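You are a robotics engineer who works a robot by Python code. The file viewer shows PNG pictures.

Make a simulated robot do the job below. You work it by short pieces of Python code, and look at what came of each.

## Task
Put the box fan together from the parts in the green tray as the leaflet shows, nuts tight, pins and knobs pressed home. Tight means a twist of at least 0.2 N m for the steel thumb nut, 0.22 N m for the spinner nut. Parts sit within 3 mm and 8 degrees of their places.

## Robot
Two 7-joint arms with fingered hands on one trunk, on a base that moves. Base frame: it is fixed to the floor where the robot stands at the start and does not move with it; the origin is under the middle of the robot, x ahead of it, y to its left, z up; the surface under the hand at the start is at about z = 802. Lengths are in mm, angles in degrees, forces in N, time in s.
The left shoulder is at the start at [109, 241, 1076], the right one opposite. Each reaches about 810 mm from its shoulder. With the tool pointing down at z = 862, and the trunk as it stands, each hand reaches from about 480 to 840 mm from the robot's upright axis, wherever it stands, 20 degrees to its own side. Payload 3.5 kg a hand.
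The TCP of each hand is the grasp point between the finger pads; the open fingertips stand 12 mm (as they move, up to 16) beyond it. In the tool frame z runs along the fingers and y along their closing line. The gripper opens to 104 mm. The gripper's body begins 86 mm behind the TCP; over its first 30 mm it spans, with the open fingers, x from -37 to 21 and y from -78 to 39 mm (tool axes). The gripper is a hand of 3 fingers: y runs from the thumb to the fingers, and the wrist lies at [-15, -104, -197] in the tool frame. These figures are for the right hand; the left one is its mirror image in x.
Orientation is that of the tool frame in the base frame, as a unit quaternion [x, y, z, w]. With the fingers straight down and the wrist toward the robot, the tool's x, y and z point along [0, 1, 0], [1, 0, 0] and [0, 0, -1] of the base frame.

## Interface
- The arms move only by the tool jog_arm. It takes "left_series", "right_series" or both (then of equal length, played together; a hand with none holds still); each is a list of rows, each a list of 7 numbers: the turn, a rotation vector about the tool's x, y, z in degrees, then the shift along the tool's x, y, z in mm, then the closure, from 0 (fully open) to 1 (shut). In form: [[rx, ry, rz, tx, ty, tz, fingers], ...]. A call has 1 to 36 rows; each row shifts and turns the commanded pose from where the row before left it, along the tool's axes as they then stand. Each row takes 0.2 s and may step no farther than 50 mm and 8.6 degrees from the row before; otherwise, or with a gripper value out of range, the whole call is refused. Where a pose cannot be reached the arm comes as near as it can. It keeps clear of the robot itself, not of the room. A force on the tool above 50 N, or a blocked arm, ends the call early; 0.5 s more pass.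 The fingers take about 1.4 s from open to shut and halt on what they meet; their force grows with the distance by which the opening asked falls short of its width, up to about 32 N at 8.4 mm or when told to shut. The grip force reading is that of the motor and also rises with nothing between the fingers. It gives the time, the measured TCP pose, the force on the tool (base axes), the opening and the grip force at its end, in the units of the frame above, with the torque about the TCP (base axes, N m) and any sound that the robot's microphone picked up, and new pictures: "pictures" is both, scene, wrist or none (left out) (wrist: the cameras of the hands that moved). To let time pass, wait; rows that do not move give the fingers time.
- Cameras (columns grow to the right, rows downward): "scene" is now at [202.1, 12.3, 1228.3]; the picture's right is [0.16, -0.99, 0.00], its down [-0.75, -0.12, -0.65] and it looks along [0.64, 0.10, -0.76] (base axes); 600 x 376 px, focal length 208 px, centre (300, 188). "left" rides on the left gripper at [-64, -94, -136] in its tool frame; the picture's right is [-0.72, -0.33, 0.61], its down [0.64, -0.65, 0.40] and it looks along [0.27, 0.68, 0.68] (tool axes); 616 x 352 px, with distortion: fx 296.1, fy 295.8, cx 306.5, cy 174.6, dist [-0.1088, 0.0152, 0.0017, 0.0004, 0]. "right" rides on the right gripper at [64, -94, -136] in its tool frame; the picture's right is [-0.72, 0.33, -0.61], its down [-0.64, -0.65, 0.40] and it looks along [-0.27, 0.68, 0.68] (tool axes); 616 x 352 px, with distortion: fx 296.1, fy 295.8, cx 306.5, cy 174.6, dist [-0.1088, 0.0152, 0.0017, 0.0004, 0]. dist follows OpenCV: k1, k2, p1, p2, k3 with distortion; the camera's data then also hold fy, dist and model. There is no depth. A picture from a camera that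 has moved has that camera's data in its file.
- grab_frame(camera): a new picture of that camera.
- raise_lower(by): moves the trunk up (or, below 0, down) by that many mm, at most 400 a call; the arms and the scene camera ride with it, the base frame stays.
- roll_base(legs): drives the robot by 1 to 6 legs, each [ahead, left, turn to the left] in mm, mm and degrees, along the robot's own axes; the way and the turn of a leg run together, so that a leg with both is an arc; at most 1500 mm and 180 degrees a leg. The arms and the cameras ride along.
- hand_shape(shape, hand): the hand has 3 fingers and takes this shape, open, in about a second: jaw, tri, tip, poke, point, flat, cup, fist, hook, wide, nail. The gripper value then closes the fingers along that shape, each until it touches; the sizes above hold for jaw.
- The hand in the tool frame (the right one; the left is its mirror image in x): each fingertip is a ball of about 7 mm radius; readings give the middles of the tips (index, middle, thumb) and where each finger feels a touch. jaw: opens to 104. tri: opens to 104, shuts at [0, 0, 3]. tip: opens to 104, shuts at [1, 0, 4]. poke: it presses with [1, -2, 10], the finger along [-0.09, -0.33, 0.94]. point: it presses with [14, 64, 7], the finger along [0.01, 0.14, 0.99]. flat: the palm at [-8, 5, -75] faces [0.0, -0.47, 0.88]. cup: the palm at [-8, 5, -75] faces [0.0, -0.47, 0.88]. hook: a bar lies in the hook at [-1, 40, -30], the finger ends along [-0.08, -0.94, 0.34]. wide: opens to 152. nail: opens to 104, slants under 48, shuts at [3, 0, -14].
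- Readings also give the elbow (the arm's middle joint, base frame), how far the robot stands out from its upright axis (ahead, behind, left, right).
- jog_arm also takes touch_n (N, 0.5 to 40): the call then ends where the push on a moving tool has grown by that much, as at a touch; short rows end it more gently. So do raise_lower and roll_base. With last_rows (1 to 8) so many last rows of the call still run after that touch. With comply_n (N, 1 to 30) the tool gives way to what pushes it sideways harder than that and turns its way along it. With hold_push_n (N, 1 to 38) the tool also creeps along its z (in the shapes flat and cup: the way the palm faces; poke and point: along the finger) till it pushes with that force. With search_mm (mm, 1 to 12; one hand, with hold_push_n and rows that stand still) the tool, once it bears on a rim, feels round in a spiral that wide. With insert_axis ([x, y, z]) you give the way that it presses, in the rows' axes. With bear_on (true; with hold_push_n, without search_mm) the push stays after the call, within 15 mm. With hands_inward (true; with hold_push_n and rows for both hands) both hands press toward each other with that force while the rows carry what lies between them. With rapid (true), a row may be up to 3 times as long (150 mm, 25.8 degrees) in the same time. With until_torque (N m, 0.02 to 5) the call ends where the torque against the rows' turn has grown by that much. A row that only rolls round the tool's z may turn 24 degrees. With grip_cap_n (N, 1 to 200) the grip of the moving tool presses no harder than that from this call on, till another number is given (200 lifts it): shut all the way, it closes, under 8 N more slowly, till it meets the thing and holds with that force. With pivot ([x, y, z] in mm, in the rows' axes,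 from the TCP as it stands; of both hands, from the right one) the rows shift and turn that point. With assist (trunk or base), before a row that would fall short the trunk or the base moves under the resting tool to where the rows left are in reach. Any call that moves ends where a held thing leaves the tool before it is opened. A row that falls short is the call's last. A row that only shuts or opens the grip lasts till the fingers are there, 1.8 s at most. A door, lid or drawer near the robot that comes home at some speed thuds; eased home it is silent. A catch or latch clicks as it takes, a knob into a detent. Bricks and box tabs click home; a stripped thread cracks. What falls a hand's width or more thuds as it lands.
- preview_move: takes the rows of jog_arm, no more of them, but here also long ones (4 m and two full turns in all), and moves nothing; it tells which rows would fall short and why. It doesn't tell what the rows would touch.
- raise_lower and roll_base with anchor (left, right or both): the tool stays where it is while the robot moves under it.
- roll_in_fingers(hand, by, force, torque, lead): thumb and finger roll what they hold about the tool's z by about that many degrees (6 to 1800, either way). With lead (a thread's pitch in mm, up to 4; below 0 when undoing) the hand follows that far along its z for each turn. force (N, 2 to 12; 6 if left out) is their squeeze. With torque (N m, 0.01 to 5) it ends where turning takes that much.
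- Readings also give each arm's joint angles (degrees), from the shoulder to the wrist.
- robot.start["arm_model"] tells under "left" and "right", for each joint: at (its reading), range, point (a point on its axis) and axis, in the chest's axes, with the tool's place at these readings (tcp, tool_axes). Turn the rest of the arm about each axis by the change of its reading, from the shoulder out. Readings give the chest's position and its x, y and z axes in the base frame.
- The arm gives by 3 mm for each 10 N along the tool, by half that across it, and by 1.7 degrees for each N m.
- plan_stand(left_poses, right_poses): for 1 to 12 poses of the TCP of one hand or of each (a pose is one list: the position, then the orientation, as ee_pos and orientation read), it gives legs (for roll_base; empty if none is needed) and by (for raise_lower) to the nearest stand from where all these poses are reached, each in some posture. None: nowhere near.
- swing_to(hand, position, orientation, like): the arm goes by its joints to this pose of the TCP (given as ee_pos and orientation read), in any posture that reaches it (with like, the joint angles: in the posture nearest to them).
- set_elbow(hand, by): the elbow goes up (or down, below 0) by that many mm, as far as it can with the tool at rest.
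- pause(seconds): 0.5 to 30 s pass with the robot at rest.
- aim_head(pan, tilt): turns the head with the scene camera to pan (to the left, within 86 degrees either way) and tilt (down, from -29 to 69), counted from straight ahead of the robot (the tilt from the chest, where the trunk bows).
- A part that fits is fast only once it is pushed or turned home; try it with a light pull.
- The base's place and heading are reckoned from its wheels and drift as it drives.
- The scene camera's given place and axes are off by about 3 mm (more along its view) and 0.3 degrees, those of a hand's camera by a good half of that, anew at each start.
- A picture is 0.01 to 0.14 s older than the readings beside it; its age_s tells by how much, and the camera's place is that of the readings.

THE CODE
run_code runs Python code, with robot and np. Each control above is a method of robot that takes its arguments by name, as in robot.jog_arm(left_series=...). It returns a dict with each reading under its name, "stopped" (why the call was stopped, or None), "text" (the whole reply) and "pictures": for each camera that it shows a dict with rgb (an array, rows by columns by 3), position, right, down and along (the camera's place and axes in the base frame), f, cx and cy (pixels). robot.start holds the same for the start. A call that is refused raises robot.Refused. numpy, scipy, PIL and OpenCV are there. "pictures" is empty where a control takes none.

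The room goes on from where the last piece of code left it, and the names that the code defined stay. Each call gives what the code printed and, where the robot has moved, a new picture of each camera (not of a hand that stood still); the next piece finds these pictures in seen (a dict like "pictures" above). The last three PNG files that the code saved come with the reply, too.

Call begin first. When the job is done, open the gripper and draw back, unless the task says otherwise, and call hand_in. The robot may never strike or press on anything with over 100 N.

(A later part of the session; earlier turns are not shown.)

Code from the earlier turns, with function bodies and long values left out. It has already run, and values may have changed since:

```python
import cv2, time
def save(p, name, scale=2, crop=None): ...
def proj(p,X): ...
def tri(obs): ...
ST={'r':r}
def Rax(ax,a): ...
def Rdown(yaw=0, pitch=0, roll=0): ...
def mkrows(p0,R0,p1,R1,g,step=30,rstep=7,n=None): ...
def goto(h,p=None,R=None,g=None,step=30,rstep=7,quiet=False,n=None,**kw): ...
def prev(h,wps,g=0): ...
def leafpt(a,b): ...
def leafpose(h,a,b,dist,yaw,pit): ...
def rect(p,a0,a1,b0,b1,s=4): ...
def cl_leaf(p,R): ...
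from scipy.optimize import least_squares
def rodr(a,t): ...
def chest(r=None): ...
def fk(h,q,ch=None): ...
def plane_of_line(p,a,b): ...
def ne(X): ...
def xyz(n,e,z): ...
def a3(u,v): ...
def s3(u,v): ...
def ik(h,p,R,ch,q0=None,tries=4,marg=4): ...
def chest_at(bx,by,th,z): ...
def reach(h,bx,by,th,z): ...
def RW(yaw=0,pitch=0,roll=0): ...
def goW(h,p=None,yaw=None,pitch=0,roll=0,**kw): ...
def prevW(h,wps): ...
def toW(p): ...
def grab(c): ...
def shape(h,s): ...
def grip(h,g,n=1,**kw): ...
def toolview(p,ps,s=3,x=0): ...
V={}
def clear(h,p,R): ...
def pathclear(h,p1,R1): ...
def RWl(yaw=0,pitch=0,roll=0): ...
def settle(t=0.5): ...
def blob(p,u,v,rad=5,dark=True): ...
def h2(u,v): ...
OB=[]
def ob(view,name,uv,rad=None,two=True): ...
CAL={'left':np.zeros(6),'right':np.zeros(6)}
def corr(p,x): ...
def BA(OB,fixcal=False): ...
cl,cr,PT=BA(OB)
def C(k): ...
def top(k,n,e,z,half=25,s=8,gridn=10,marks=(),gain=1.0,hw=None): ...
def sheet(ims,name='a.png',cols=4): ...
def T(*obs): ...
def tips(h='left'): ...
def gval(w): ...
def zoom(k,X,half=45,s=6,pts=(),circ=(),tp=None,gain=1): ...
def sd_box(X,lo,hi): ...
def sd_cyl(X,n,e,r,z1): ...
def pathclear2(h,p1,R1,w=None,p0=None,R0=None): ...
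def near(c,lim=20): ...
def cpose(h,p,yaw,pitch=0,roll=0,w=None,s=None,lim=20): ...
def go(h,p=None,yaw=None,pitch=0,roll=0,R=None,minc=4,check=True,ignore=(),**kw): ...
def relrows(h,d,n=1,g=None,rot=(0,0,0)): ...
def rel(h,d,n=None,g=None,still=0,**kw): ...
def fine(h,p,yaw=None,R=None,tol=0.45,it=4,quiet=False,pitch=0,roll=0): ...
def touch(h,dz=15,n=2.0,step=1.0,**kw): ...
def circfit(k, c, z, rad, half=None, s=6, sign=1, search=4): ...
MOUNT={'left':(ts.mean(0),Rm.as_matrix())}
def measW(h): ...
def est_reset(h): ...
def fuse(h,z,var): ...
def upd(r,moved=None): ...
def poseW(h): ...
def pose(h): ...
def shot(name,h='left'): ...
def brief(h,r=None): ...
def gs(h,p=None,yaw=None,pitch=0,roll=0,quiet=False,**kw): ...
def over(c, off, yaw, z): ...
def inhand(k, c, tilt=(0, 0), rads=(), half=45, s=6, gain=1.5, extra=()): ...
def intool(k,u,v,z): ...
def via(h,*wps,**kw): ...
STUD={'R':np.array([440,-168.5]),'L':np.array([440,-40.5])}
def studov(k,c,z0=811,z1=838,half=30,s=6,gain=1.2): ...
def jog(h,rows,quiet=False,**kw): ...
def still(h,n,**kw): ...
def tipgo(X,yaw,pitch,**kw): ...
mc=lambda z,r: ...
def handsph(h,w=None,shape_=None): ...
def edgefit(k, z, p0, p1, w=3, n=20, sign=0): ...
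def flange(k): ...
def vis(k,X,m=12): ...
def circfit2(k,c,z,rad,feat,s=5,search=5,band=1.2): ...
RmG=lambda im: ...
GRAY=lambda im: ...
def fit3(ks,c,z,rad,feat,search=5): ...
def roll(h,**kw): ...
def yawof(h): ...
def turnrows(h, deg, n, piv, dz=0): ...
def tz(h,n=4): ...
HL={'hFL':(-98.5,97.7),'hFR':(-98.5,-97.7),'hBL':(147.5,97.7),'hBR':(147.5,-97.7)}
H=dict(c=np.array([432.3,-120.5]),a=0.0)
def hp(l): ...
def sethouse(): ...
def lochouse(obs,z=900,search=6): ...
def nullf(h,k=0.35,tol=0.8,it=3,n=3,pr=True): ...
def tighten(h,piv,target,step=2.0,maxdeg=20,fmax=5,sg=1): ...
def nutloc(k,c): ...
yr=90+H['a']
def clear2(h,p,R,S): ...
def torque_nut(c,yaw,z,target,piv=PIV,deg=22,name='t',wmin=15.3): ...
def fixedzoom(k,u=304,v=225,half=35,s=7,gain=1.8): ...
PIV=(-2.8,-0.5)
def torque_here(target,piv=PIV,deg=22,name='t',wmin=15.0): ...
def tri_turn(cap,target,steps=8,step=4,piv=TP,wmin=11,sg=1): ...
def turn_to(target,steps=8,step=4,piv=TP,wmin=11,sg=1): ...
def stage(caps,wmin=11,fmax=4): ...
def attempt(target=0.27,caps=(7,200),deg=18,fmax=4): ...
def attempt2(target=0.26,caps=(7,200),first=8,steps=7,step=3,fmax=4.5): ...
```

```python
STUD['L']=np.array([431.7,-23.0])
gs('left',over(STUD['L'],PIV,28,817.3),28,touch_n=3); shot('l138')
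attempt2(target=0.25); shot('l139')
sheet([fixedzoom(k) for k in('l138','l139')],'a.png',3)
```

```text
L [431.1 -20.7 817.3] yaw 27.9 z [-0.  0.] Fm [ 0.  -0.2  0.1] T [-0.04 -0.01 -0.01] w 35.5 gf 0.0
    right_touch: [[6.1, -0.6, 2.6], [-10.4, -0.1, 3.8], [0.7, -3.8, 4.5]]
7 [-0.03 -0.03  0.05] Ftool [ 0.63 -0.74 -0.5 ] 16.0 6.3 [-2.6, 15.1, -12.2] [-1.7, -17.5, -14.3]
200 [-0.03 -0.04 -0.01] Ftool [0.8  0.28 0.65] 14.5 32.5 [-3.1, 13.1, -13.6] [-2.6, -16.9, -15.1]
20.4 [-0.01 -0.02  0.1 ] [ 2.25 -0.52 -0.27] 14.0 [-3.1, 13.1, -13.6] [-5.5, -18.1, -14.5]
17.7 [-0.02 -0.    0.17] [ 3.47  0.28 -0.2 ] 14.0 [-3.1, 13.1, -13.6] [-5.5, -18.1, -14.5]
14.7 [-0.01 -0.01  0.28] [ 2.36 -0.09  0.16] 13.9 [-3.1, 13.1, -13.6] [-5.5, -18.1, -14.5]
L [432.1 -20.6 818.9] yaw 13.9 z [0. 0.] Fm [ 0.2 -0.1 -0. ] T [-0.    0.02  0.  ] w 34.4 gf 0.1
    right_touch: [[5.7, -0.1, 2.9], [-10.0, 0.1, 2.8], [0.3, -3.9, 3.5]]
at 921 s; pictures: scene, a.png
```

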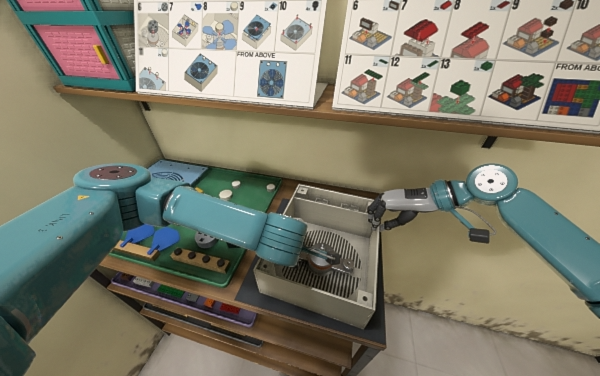

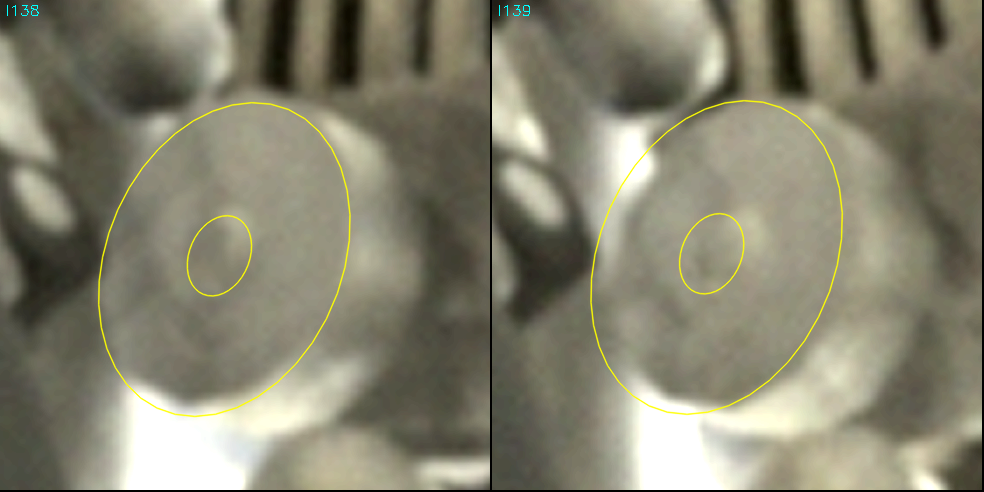

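```python
rel('left',[0,0,120],n=8,quiet=True)
grip('right',gval(32),grip_cap_n=200,quiet=True)
w0=hp((50,-112.7)); gs('right',[*w0,892],yr,18,quiet=True,minc=1); gs('right',[*w0,935],yr,20,quiet=True,minc=1)
via('right',([440,-300,980],45,10))
shape('left','jaw'); grip('left',0.95,quiet=True)
gs('left',[520,20,945],0,-8); shot('l140')
gs('left',[560,10,930],10,5); shot('l141')
gs('left',[470,-45,945],-70,quiet=True); shot('l142')
H['c']=np.array([428.8,-87.6]); H['a']=-2.8
lochouse([('l140',['hBR']),('l141',['hBR']),('l142',['hFR','hBL'])],search=5)
save(V['l140'],'a.png',3,crop=(300,0,616,220)); save(V['l141'],'b.png',3,crop=(300,0,616,260))
```

```text
R [ 439.3 -299.4  980.6] yaw 44.8 z [0.13 0.12] Fm [-0.2 -0.4 -0.2] T [-0.    0.01  0.01] w 32.8 gf 0.2
L [520.8  19.6 945.9] yaw -0.1 z [-0.14 -0.  ] Fm [-0.3  0.4  0.3] T [ 0.02 -0.01  0.03] w 4.4 gf 0.0
L [560.1   9.6 930.5] yaw 10.0 z [0.08 0.02] Fm [ 0.1  0.4 -0.4] T [ 0.01  0.02 -0.01] w 4.4 gf 0.0
H {'c': array([429.71, -87.4 ]), 'a': -3.041535268974922} res [[-1.9, -2.0], [4.5, 1.2], [-1.3, 1.1], [-1.4, -0.3]]
at 939 s; pictures: scene, right, left, a.png, b.png
```

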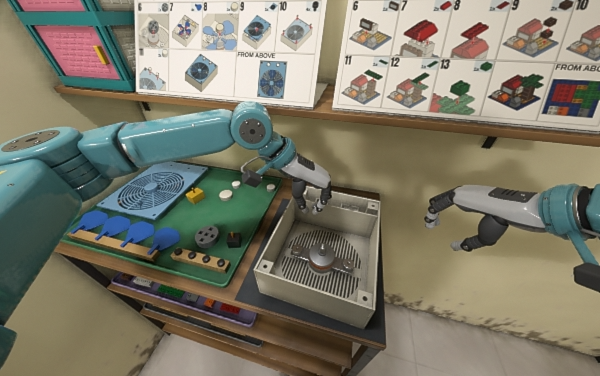

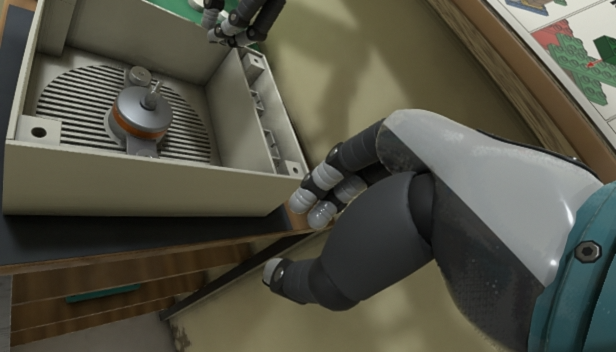

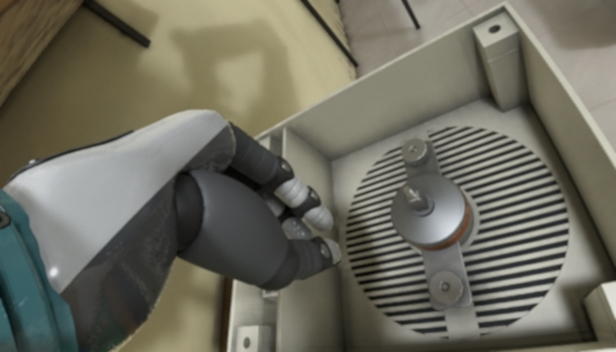

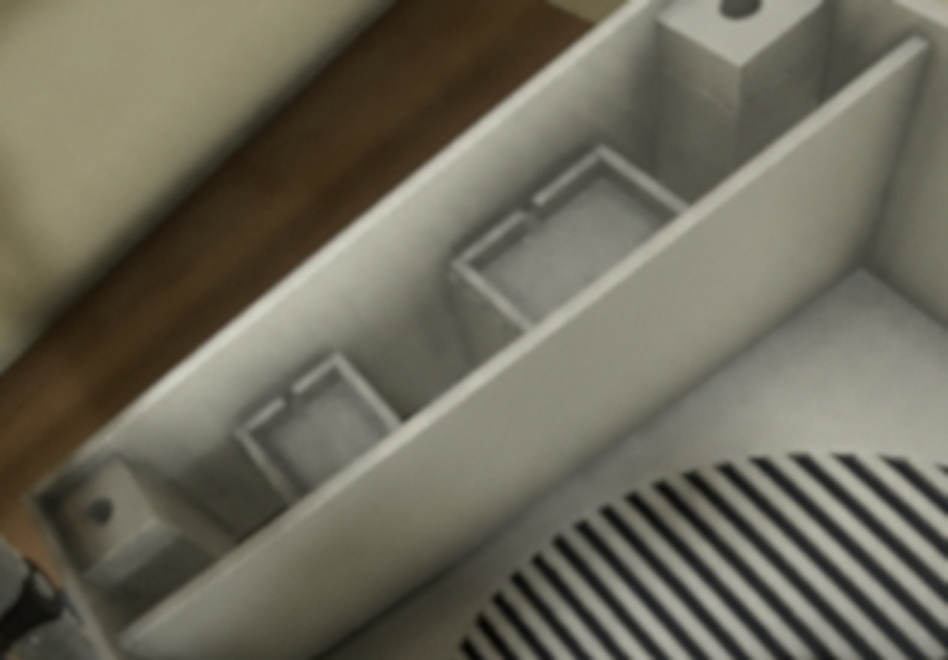

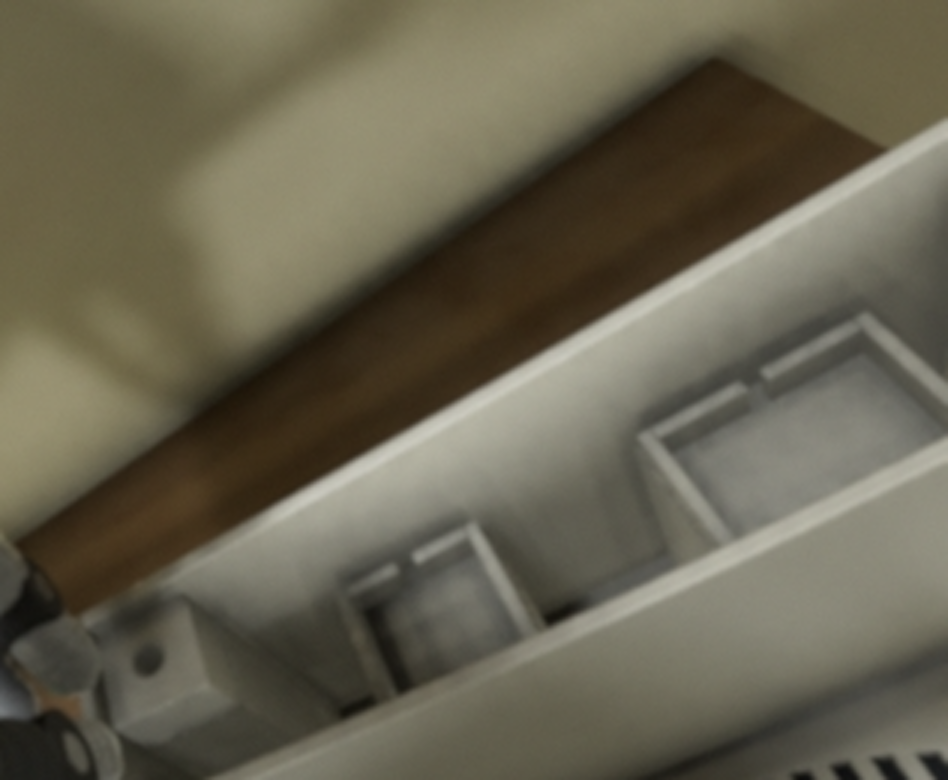

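```python
def c3(u,v,x0=300,y0=0): return x0+(u+.5)/3-.5,y0+(v+.5)/3-.5
gs('left',[540,0,950],-45,20,quiet=True)
print(cpose('left',[610,-10,925],-75,30,lim=30))
gs('left',[560,0,930],-70,30,quiet=True)
gs('left',[615,-10,925],-80,30); shot('l143')
for nm,a,b in(('bigBL',(452,263),(640,436)),('bigBR',(602,146),(866,312)),('smBL',(237,433),(341,592)),('smBR',(337,352),(472,521)),('hBL',(100,511),(149,659))): print(nm,end=' '); T(('l140',*c3(*a)),('l141',*c3(*b)))
save(V['l143'],'a.png',3,crop=(300,0,616,352))
```

```text
{'hB': 10.2, 'hL': 12.6, 'shelf': 24.4}
L [615.1  -8.9 923.9] yaw -79.8 z [ 0.09 -0.5 ] Fm [-0.2 -0.3 -0. ] T [-0.02  0.02 -0.01] w 4.4 gf 0.1
bigBL [ 577.   -110.01  886.02] [0.2, 0.2]
bigBR [ 567.67 -149.9   897.18] [0.5, 0.5]
smBL [589.86 -39.91 871.58] [0.3, 0.3]
smBR [580.02 -74.04 885.29] [0.3, 0.3]
hBL [579.    -0.48 903.41] [0.2, 0.2]
at 944 s; pictures: scene, left, a.png
```

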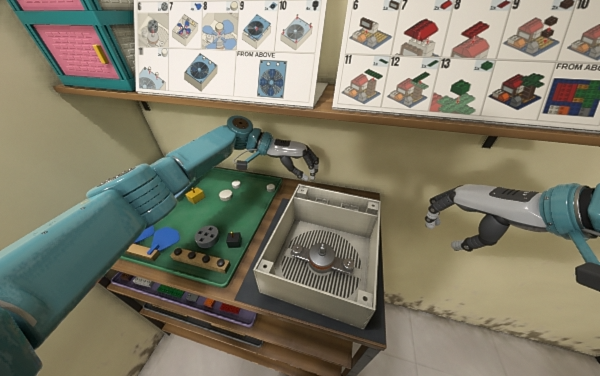

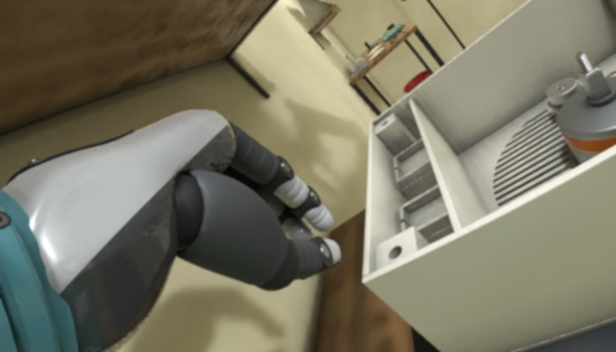

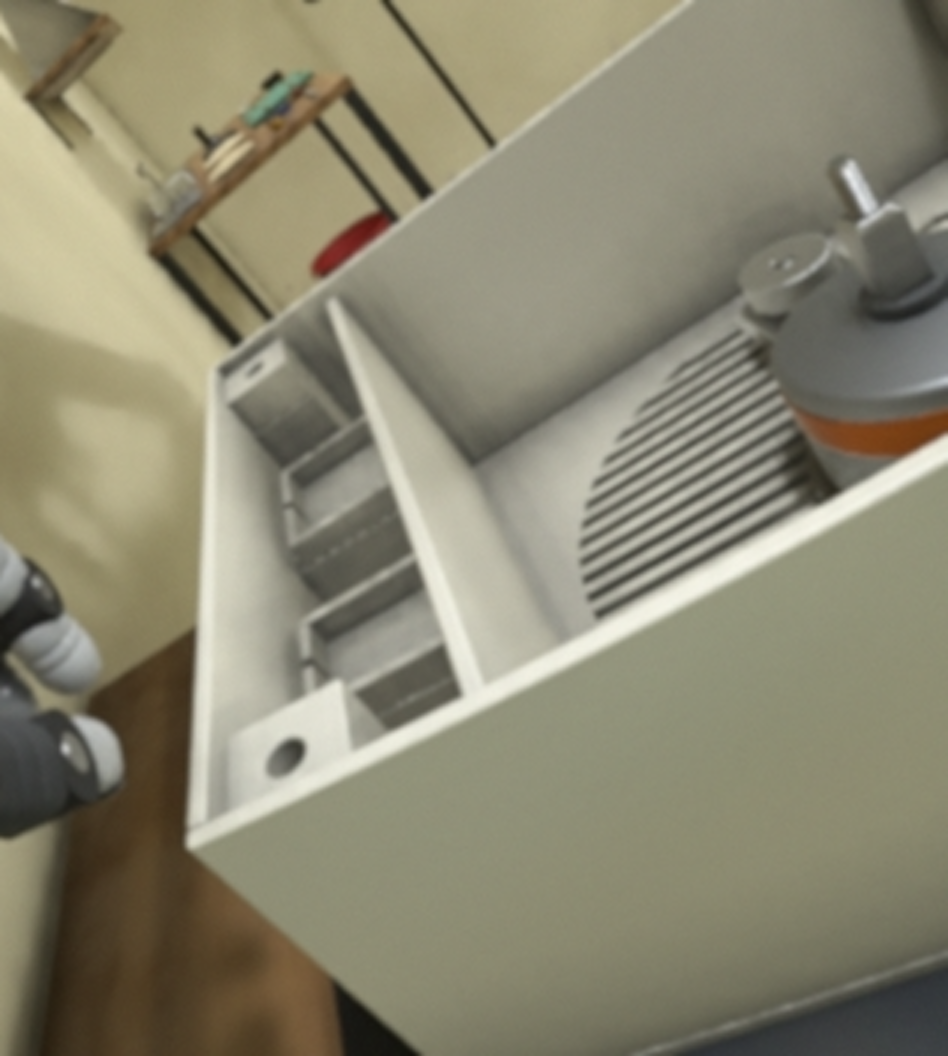

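```python
Z={}
for nm,a,b,c in(('bigBL',(452,263),(640,436),(292,545)),('bigBR',(602,146),(866,312),(281,470)),('smBR',(337,352),(472,521),(300,622)),('hBL',(100,511),(149,659),(286,757))): print(nm,end=' '); Z[nm]=T(('l140',*c3(*a)),('l141',*c3(*b)),('l143',*c3(*c)))
Z['hBR']=T(('l140',*c3(740,5)),('l143',*c3(254,368))); T(('l140',*c3(922,40)),('l143',*c3(333,302)))
H['c']=np.array([428.8,-87.6]); H['a']=-2.9
lochouse([('l140',['hBL']),('l141',['hBL']),('l142',['hFR','hBL']),('l143',['hBL','hBR'])],search=4)
def hl(X): a=np.radians(H['a']); return np.array([[np.cos(a),np.sin(a)],[-np.sin(a),np.cos(a)]])@(np.array(X[:2])-H['c'])
for k,v in Z.items(): print(k,hl(v),v[2])
zp=np.mean([Z[k][2] for k in('bigBL','bigBR','smBR')])
sheet([top(k,570,-100,zp,35,6,hw=75,gain=1.1) for k in('l140','l141','l143')],'a.png',2)
via('left',([560,0,935],-70,30),([480,80,945],-60,10),([450,200,930],-70,0)); shot('l144')
gs('left',[470,225,880],0,0); shot('l145')
gs('left',[480,170,900],50,0); shot('l146')
sheet([zoom(k,[424,152,825],70,4,gain=1.8) for k in('l144','l145','l146','l10','l21','l6')],'b.png',3)
```

```text
bigBL [ 584.47 -113.25  872.58] [0.8, 1.1, 1.4]
bigBR [ 581.29 -161.29  873.67] [0.6, 1.2, 1.1]
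smBR [587.16 -74.75 872.55] [0.9, 1.4, 1.6]
hBL [582.33   1.56 897.44] [0.8, 1.0, 1.3]
[ 570.07 -195.48  898.05] [0.6, 0.6]
[ 534.63 -207.7   895.56] [0.9, 0.9]
H {'c': array([428.17, -86.21]), 'a': -3.157590415073323} res [[0.3, -2.3], [1.0, -1.9], [0.5, -0.3], [-0.0, -1.1], [-1.2, 2.7], [-0.6, 2.8]]
bigBL [157.55 -18.39] 872.5764413172201
bigBR [157.03 -66.54] 873.669126432653
smBR [158.12  20.2 ] 872.5487339379404
hBL [149.09  96.12] 897.4366082811528
hBR [ 147.71 -101.28] 898.050694324649
L [452.2 201.1 928.2] yaw -70.2 z [ 0. -0.] Fm [ 0.1 -0.2  0.1] T [0.02 0.02 0.01] w 4.4 gf 0.1
L [468.6 224.4 880.4] yaw 0.1 z [-0. -0.] Fm [-0.1 -0.  -0.2] T [0.   0.   0.02] w 4.4 gf 0.1
L [480.5 168.6 900.6] yaw 50.0 z [-0.  0.] Fm [-0.1  0.1  0.1] T [0.02 0.   0.02] w 4.4 gf 0.1
at 954 s; pictures: scene, left, a.png, b.png
```

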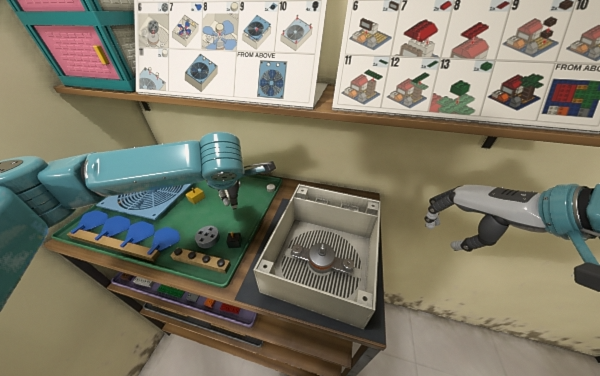

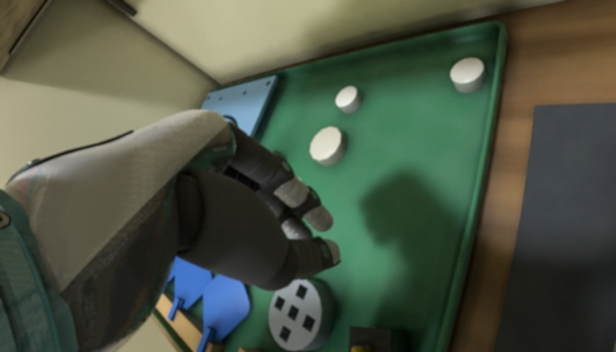

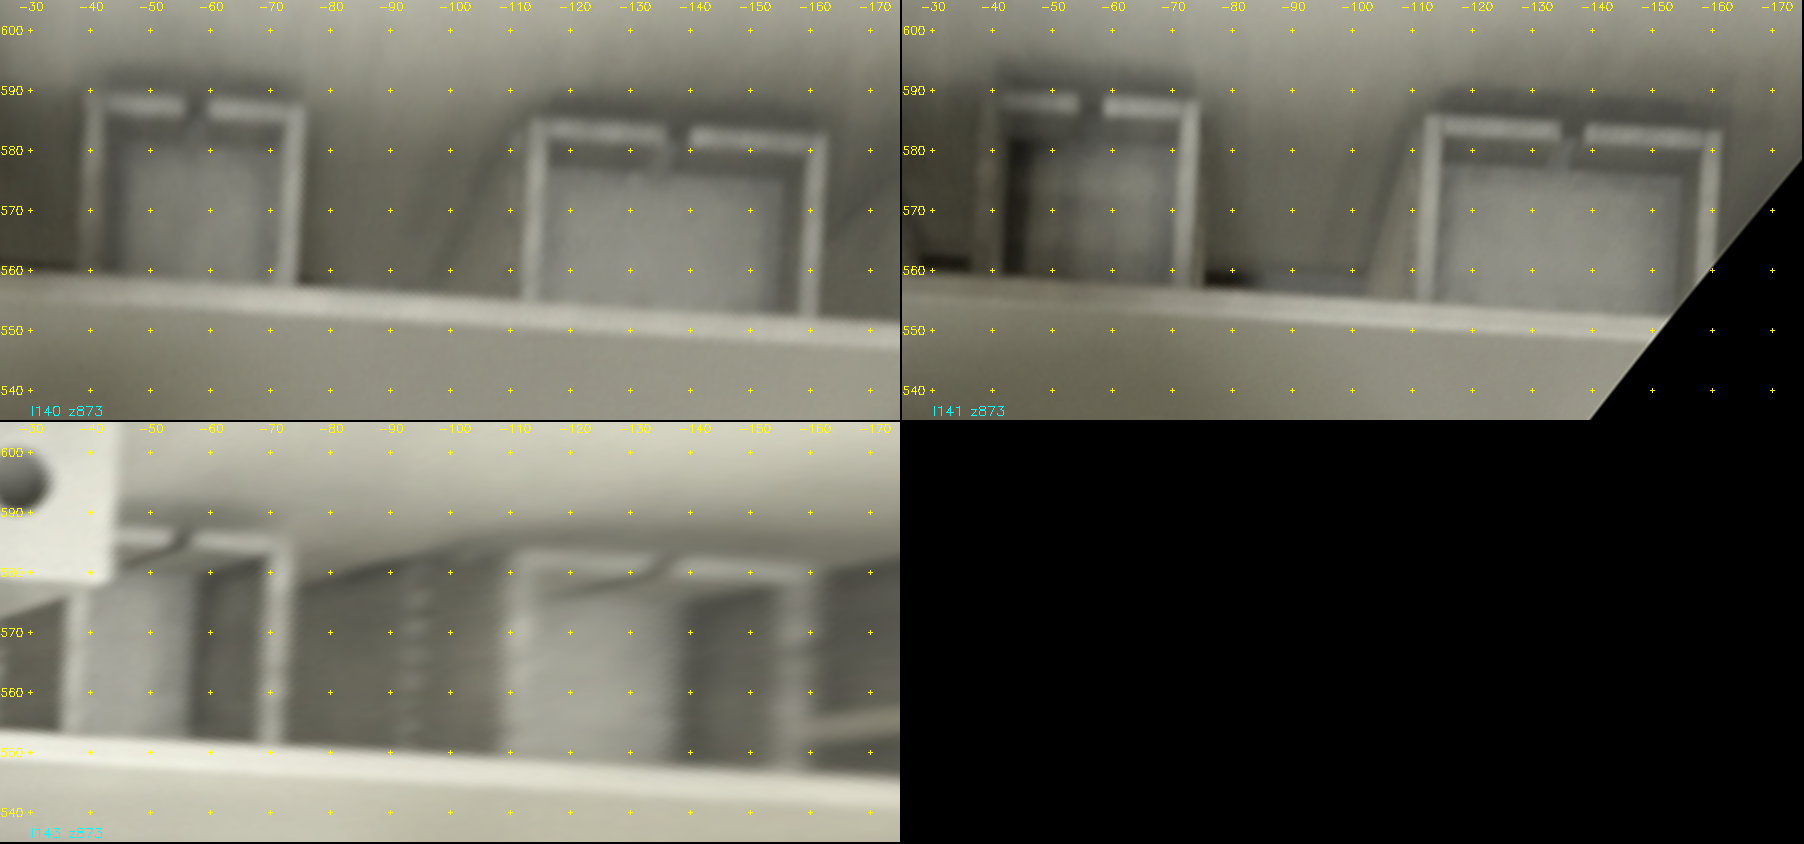

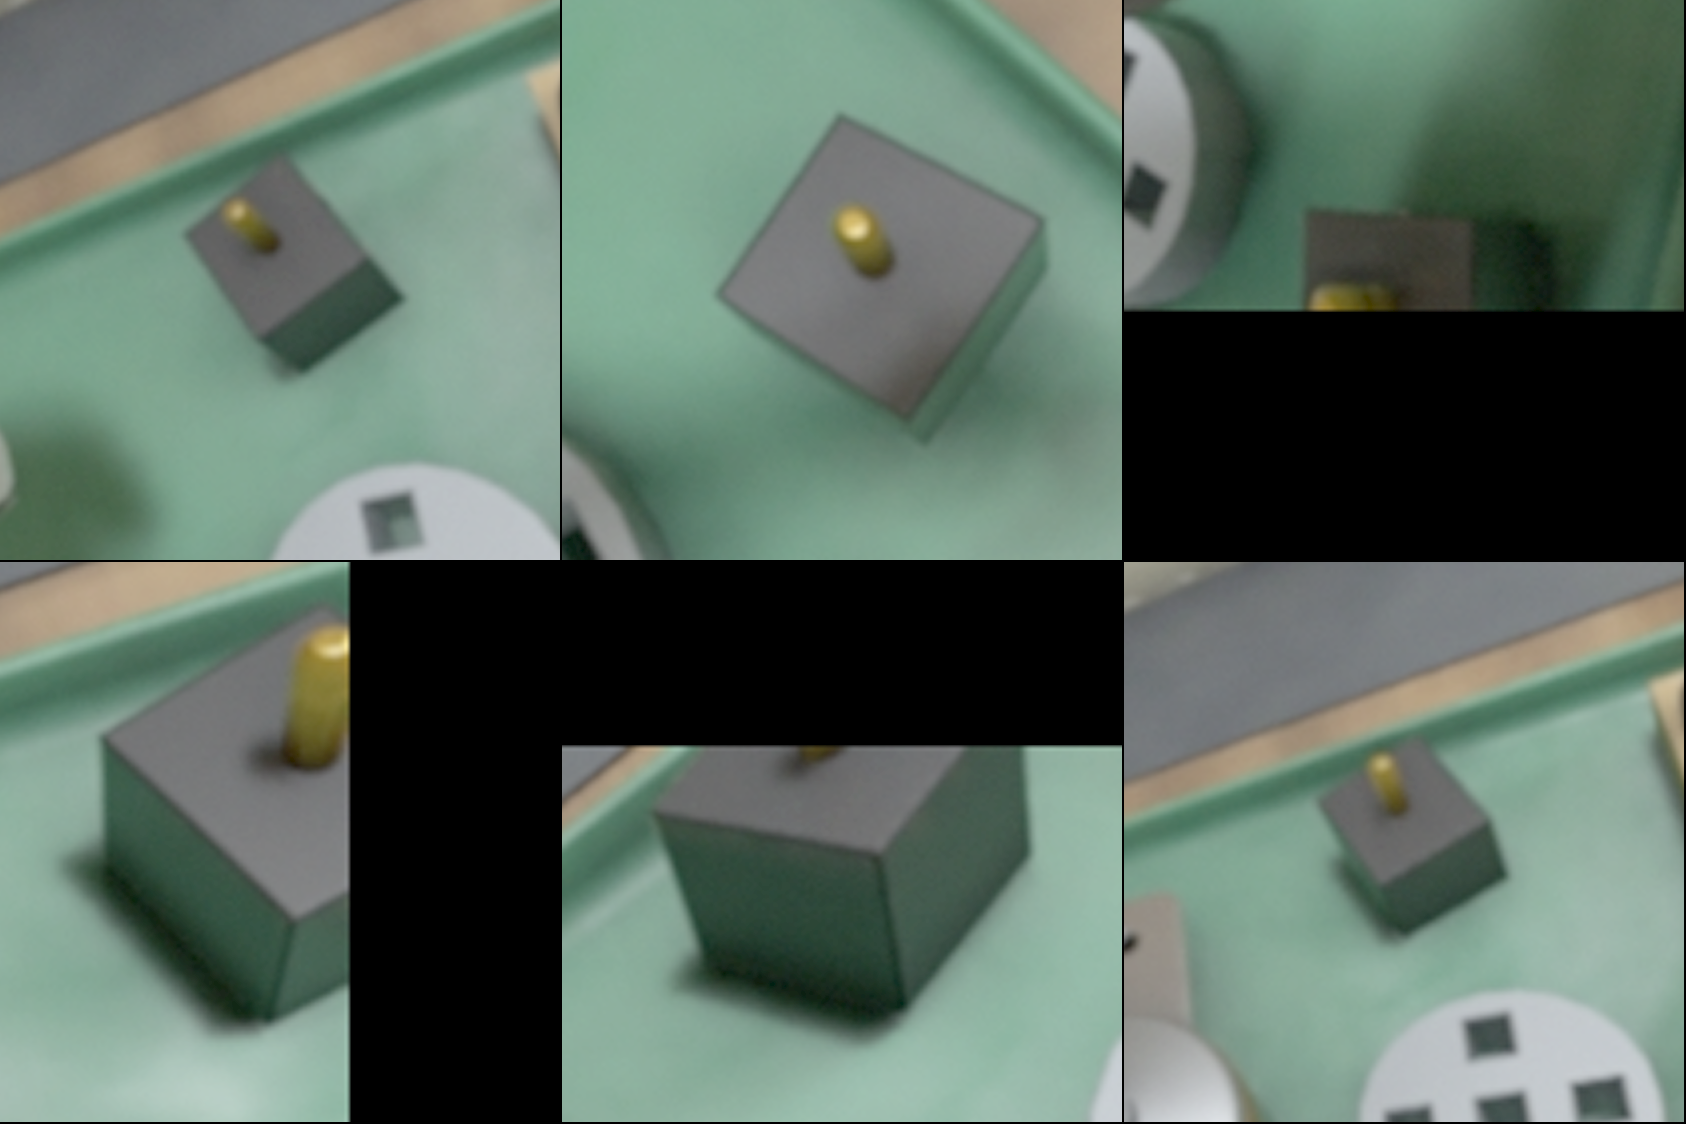

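```python
def lookpose(h,X,dist,yaw,pitch=0,roll=0,uv=(450,190)):
    R=RWl(yaw,pitch,roll); t,Rm=MOUNT[h]; d=np.array([(uv[0]-306.5)/296,(uv[1]-174.6)/296,1]); d/=np.linalg.norm(d); return np.array(X,float)-R@Rm@d*dist-R@t
CV=[]
for i,(yaw,pit,rol,dist,uv) in enumerate([(40,-25,0,230,(480,270)),(0,-30,0,230,(480,290)),(10,25,0,260,(470,200)),(-40,0,20,240,(450,200)),(-60,25,0,270,(480,230)),(-30,0,-22,230,(500,260)),(-85,-15,0,230,(470,220)),(60,10,15,250,(450,200))]):
    p=lookpose('left',[420,195,828],dist,yaw,pit,rol,uv)
    try:
        gs('left',p,yaw,pit,rol,minc=12); shot('c%d'%i); CV.append('c%d'%i)
    except RuntimeError as e: print(i,p,str(e)[:150])
sheet([zoom(k,[424,152,822],50,4,gain=1.8) for k in CV],'a.png',4)
```

```text
L [443.7 284.3 890.4] yaw 39.8 z [-0.32 -0.28] Fm [0.6 0.1 0.2] T [0.01 0.03 0.02] w 4.4 gf 0.0
1 [507.39 241.24 880.19] clearance {'shelf': -17.1}
2 [356.7  266.29 918.09] left hand would fall short: row 7, 8 (row 7: joint 4 at its end (1 is at the shoulder); short by 12.0 mm and 7.0 degrees; the last pose is in reach wi
L [438.8 229.  927.6] yaw -39.9 z [0.21 0.27] Fm [-0.2  0.2  0.4] T [ 0.02  0.01 -0.01] w 4.4 gf 0.0
L [462.6 267.4 939.9] yaw -60.5 z [ 0.21 -0.37] Fm [0.4 0.1 0.2] T [ 0.02  0.01 -0.01] w 4.4 gf 0.0
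L [503.8 257.3 884.3] yaw -29.7 z [-0.18 -0.32] Fm [-0.2  0.3 -0.2] T [ 0.01 -0.04 -0.01] w 4.4 gf 0.0
6 [493.2  167.34 901.09] clearance {'shelf': -8.8}
L [366.5 192.2 930.3] yaw 59.8 z [-0.14  0.27] Fm [0.1 0.  0.2] T [0.03 0.01 0.01] w 4.4 gf 0.1
at 967 s; pictures: scene, left, a.png
```

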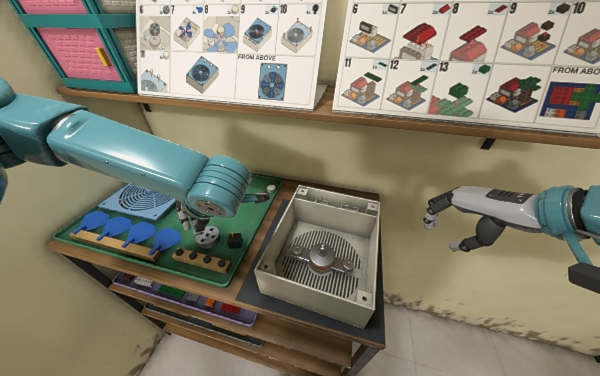

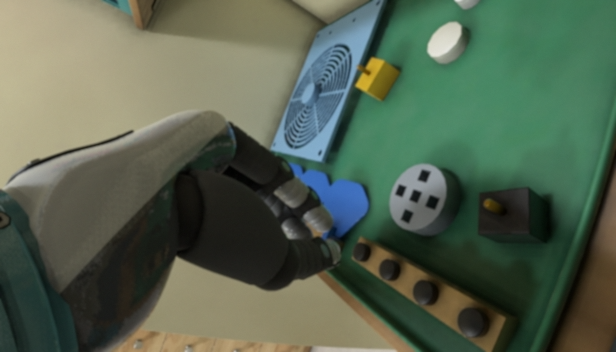

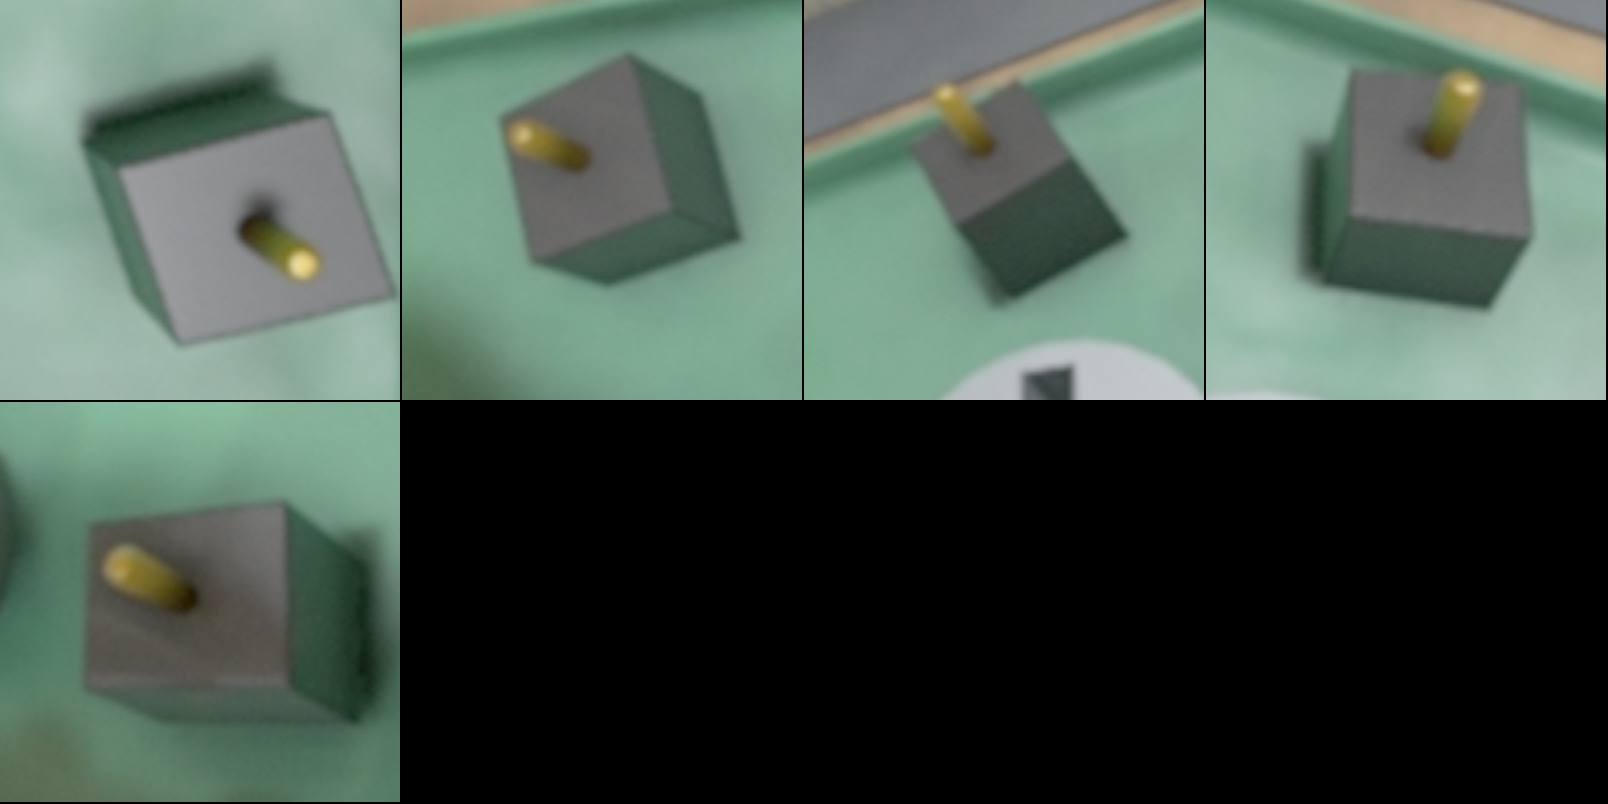

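```python
def sqfit(k,c,z,a,b,ang,feat=GRAY,sign=-1,s=6,search=4,band=1.0):
    half=max(a,b)*0.75+search+3; E,N=np.meshgrid(c[1]+half-np.arange(int(2*half*s))/s,c[0]+half-np.arange(int(2*half*s))/s)
    g=feat(top(V[k],c[0],c[1],z,half,s,0).astype(np.float32)); m=int((max(a,b)*0.72+band)*s)+1
    yy,xx=np.mgrid[-m:m+1,-m:m+1]; dn,de=-yy/s,-xx/s; t=np.radians(ang); u=dn*np.cos(t)+de*np.sin(t); v=-dn*np.sin(t)+de*np.cos(t); d=np.maximum(np.abs(u)-a/2,np.abs(v)-b/2)
    A=np.exp(-((d+band/2)/band*2)**2); B=np.exp(-((d-band/2)/band*2)**2)
    f=sign*cv2.filter2D(g,-1,(A/A.sum()-B/B.sum()).astype(np.float32)); f[np.hypot(N-c[0],E-c[1])>search]=-1e9; i=np.unravel_index(f.argmax(),f.shape); return np.array([N[i],E[i]]),float(f.max())
def visible(k,X,m=14):
    p=C(k); u,v=proj(p,X)[0]; 
    return (np.array(X)-p['position'])@p['along']>30 and m<u<616-m and m<v<352-m and (u>360 or v<100)
OB2=[o for o in OB if not o[1].startswith('hub') and not o[1].startswith('ring') and not o[1].startswith('nut')]
for k in ['l6','l8','l53','l144','l145','l146']+CV:
    o=[]
    for nm in('hub','hubA','hubB','hubC','hubD'):
        X=PT[nm]
        if visible(k,X):
            c,sc=sqfit(k,X[:2],828.5,10.6,10.6,-3); OB2.append((k,nm,*proj(C(k),[*c,828.5])[0])); o.append(np.round(c-X[:2],1).tolist())
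    print(k,o)
for k,nms in [('l140',['hBL']),('l141',['hBL']),('l142',['hFR','hBL']),('l143',['hBL','hBR'])]:
    for nm in nms: c=circfit(k,hp(HL[nm]),899,4.6,search=5); OB2.append((k,nm+'2',*proj(C(k),[*c,899])[0]))
for nm,a,b,c in(('bigBL',(452,263),(640,436),(292,545)),('bigBR',(602,146),(866,312),(281,470))):
    for k,uv in zip(('l140','l141','l143'),(a,b,c)): OB2.append((k,nm,*c3(*uv)))
import inspect
def BA(OB,sdp=0.5):
    names=sorted({o[1] for o in OB if sum(b[1]==o[1] for b in OB)>1}); O=[o for o in OB if o[1] in names]; views=sorted({o[0] for o in O})
    X0=np.array([tri([(V[o[0]],o[2],o[3]) for o in O if o[1]==n])[0] for n in names])
    def res(x):
        cal={'left':x[:6],'right':x[6:12]}; dv=x[12:12+6*len(views)].reshape(-1,6); X=x[12+6*len(views):].reshape(-1,3); out=[]
        for i,v in enumerate(views):
            q=corr(V[v],cal[V[v]['hand']]+dv[i]); oo=[o for o in O if o[0]==v]
            out.append(((proj(q,X[[names.index(o[1]) for o in oo]])-np.array([o[2:] for o in oo]))/0.4).ravel())
        return np.concatenate(out+[x[:12]/np.tile([1.8,1.8,2.5,.2,.2,.2],2),(dv/[sdp,sdp,sdp,.06,.06,.06]).ravel()])
    s=least_squares(res,np.r_[np.zeros(12+6*len(views)),X0.ravel()],loss='soft_l1'); x=s.x
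    rr=res(x)[:2*len(O)]*0.4; print('rms px',np.sqrt((rr**2).mean()),'max',np.abs(rr).max(),'cal',x[:12]); sd=np.sqrt(np.diag(np.linalg.inv(s.jac.T@s.jac))); print('sd',sd[:12])
    dv=x[12:12+6*len(views)].reshape(-1,6); print({v:np.round(d[:3],1).tolist() for v,d in zip(views,dv) if np.abs(d[:3]).max()>0.8})
    return x[:6],x[6:12],dict(zip(names,x[12+6*len(views):].reshape(-1,3)))
cl2,cr2,PT2=BA(OB2); print('old',CAL['left'],'tool',MOUNT['left'][1]@CAL['left'][:3],'new tool',MOUNT['left'][1]@cl2[:3])
for k,v in PT2.items(): print(k,v)
```

```text
l6 [[0.4, 0.8], [0.3, 0.8], [0.4, 0.8], [0.4, 0.8], [0.4, 0.6]]
l8 [[-0.4, -0.1], [-0.2, -0.1], [-0.2, -0.1], [-0.4, -0.1], [-0.4, -0.1]]
l53 []
l144 [[-1.2, -0.2], [-1.2, -0.2], [-1.1, -0.2], [-1.1, -0.2], [-1.2, -0.4]]
l145 [[-0.7, -1.2], [-0.7, -1.4], [-0.7, -1.2]]
l146 []
c0 [[0.6, -0.2], [0.6, -0.1], [0.6, -0.2], [0.4, -0.2], [0.4, -0.1]]
c3 [[-1.1, -1.2], [-0.9, -1.1], [-0.9, -1.2], [-1.1, -1.1], [-1.1, -1.2]]
c4 [[-0.9, 0.8], [-0.9, 0.8], [-0.9, 1.1], [-0.9, 0.9], [-0.7, 0.9]]
c5 [[0.8, 0.3], [0.8, 0.3], [0.8, 0.3], [0.6, 0.3], [0.8, 0.3]]
c7 [[-0.2, -1.1], [-0.1, -0.9], [-0.1, -0.9], [-0.1, -0.9], [-0.2, -1.1]]
rms px 0.15488689474165873 max 0.6478553618855472 cal [ 0.26 -2.01 -0.1   0.   -0.06  0.07 -0.   -0.    0.    0.    0.   -0.  ]
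sd [0.75 0.66 0.82 0.12 0.11 0.11 1.8  1.8  2.5  0.2  0.2  0.2 ]
{'l143': [-0.8, -0.0, 0.1], 'l4': [1.4, -0.3, -0.2]}
old [ 0.07 -3.67 -0.97 -0.16 -0.16  0.21] tool [-2.66  1.71 -2.1 ] new tool [-1.5   1.16 -0.72]
bigBL [ 584.45 -112.95  871.84]
bigBR [ 581.25 -161.04  873.03]
hBL [586.92  -6.85 898.07]
hBL2 [582.35   2.22 896.62]
hBR [ 587.04 -202.01  899.29]
hFL [341.22  -6.63 898.48]
hFR [ 341.51 -201.98  900.27]
hub [416.01 228.63 826.35]
hubA [435.18 227.57 826.4 ]
hubB [415.12 209.44 826.37]
hubC [396.94 229.52 826.4 ]
hubD [417.02 247.63 826.36]
mL [500.91 283.31 821.56]
mR [498.87 154.97 820.4 ]
at 967 s; pictures: none, as the robot has not moved
```

```python
CAL['left']=cl2; PT=PT2
def zpx(k,X,u,v,half,s): u0,v0=proj(corr(V[k],cl),X)[0]; return u0-half+u/s,v0-half+v/s
X=[424,152,822]
cor={'A':[('c0',122,168),('c3',531-402,261),('c4',962-804,224),('c5',1351-1206,219),('c7',88,523-402)],
     'B':[('c0',331,113),('c3',501-402,117),('c4',912-804,146),('c5',1353-1206,70),('c7',286,501-402)],
     'C':[('c0',394,294),('c3',630-402,53),('c4',1018-804,79),('c5',1520-1206,84),('c7',290,683-402)],
     'D':[('c0',182,346),('c3',670-402,208),('c4',1072-804,159),('c5',1530-1206,235),('c7',85,686-402)],
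     'shaft':[('c0',303,263),('c3',523-402,135),('c4',946-804,95),('c5',1463-1206,85),('c7',121,566-402)]}
BC={}
for nm,o in cor.items(): print(nm,end=' '); BC[nm]=T(*[(k,*zpx(k,X,u,v,50,4)) for k,u,v in o])
for a,b in('AB','BC','CD','DA'): d=BC[b]-BC[a]; print(a,b,np.linalg.norm(d[:2]),np.degrees(np.arctan2(d[1],d[0])))
gs('left',[450,300,930],0,0,quiet=True)
gs('left',[540,440,900],-20,0); shot('y1')
gs('left',[560,400,880],25,0); shot('y2')
gs('left',[610,430,862],10,-12); shot('y3')
sheet([top(k,546,352,830,40,6,gain=1.2) for k in('y1','y2','y3','c7','l7','l6')],'a.png',3)
```

```text
A [429.58 167.61 833.95] [0.9, 0.7, 1.4, 0.9, 0.9]
B [440.31 137.68 834.02] [0.6, 0.1, 0.5, 0.4, 0.4]
C [413.56 128.32 834.17] [0.2, 0.2, 0.5, 0.5, 0.3]
D [403.29 158.18 834.06] [1.0, 0.3, 1.0, 0.6, 0.5]
shaft [421.45 148.15 853.54] [0.6, 0.1, 0.6, 0.7, 0.5]
A B 31.79963334607572 -70.27603627203669
B C 28.34286922748694 -160.72293824758503
C D 31.574833603239878 108.96939212387862
D A 27.926186884072376 19.73723465136738
L [539.7 439.5 901.2] yaw -19.8 z [-0.  0.] Fm [ 0.3  0.1 -0.1] T [-0.01  0.04  0.03] w 4.4 gf 0.1
L [560.  400.9 880.8] yaw 24.6 z [-0.  0.] Fm [0.  0.1 0. ] T [-0.01 -0.01 -0.02] w 4.4 gf 0.1
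Traceback (most recent call last):
  File "code112", line 16, in <module>
    gs('left',[610,430,862],10,-12); shot('y3')
    ~~^^^^^^^^^^^^^^^^^^^^^^^^^^^^^
  File "code32", line 44, in gs
    go(h,p,yaw,pitch,roll,quiet=True,**kw); r=settle()
    ~~^^^^^^^^^^^^^^^^^^^^^^^^^^^^^^^^^^^^
  File "code24", line 39, in go
    if min(c.values())<minc: raise RuntimeError('clearance %s'%near(c))
                             ^^^^^^^^^^^^^^^^^^^^^^^^^^^^^^^^^^^^^^^^^^
RuntimeError: clearance {'shelf': -8.3, 'grille': 13.5, 'yellow': 18.8}
at 975 s; pictures: scene, left
```

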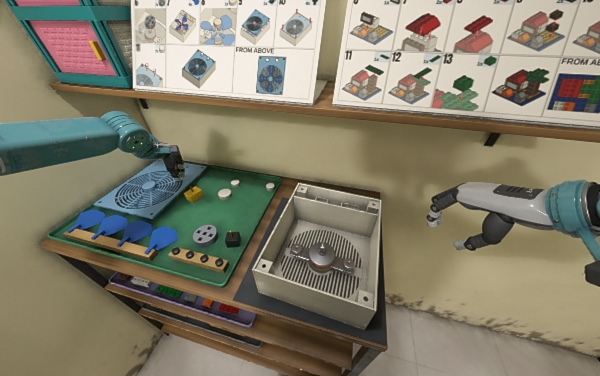

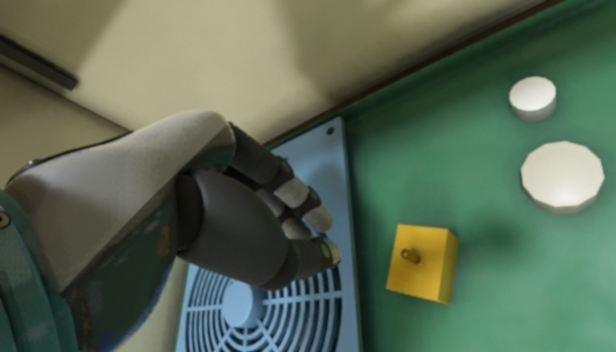

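```python
YEL=lambda im:im[...,0]-im[...,2]
sheet([top(k,546,352,834,40,6,gain=1.2) for k in('y1','y2','c7')],'a.png',3)
gs('left',[500,520,930],0,0,quiet=True); shot('g1')
gs('left',[560,600,880],15,5,quiet=True); shot('g2')
sheet([top(k,565,530,822,150,2.5,20,hw=125,gain=1.2) for k in('g1','g2')],'b.png',3)
```

```text
Traceback (most recent call last):
  File "code113", line 5, in <module>
    gs('left',[560,600,880],15,5,quiet=True); shot('g2')
    ~~^^^^^^^^^^^^^^^^^^^^^^^^^^^^^^^^^^^^^^
  File "code32", line 44, in gs
    go(h,p,yaw,pitch,roll,quiet=True,**kw); r=settle()
    ~~^^^^^^^^^^^^^^^^^^^^^^^^^^^^^^^^^^^^
  File "code24", line 42, in go
    if not t.startswith('every row is in reach'): raise RuntimeError(t)
                                                  ^^^^^^^^^^^^^^^^^^^^^
RuntimeError: left hand would fall short: row 2, 3 (row 2: the arm is stretched; short by 8.0 mm and 1.0 degrees; the last pose is in reach with the trunk moved by -150.0 mm; with assist the robot looks for a place from which the rows are in reach)
left fingertips at the last pose, as now bent (base frame): [[654.0, 503.0, 875.0], [653.0, 520.0, 875.0], [633.0, 506.0, 875.0]]
at 977 s; pictures: scene, left, a.png
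```

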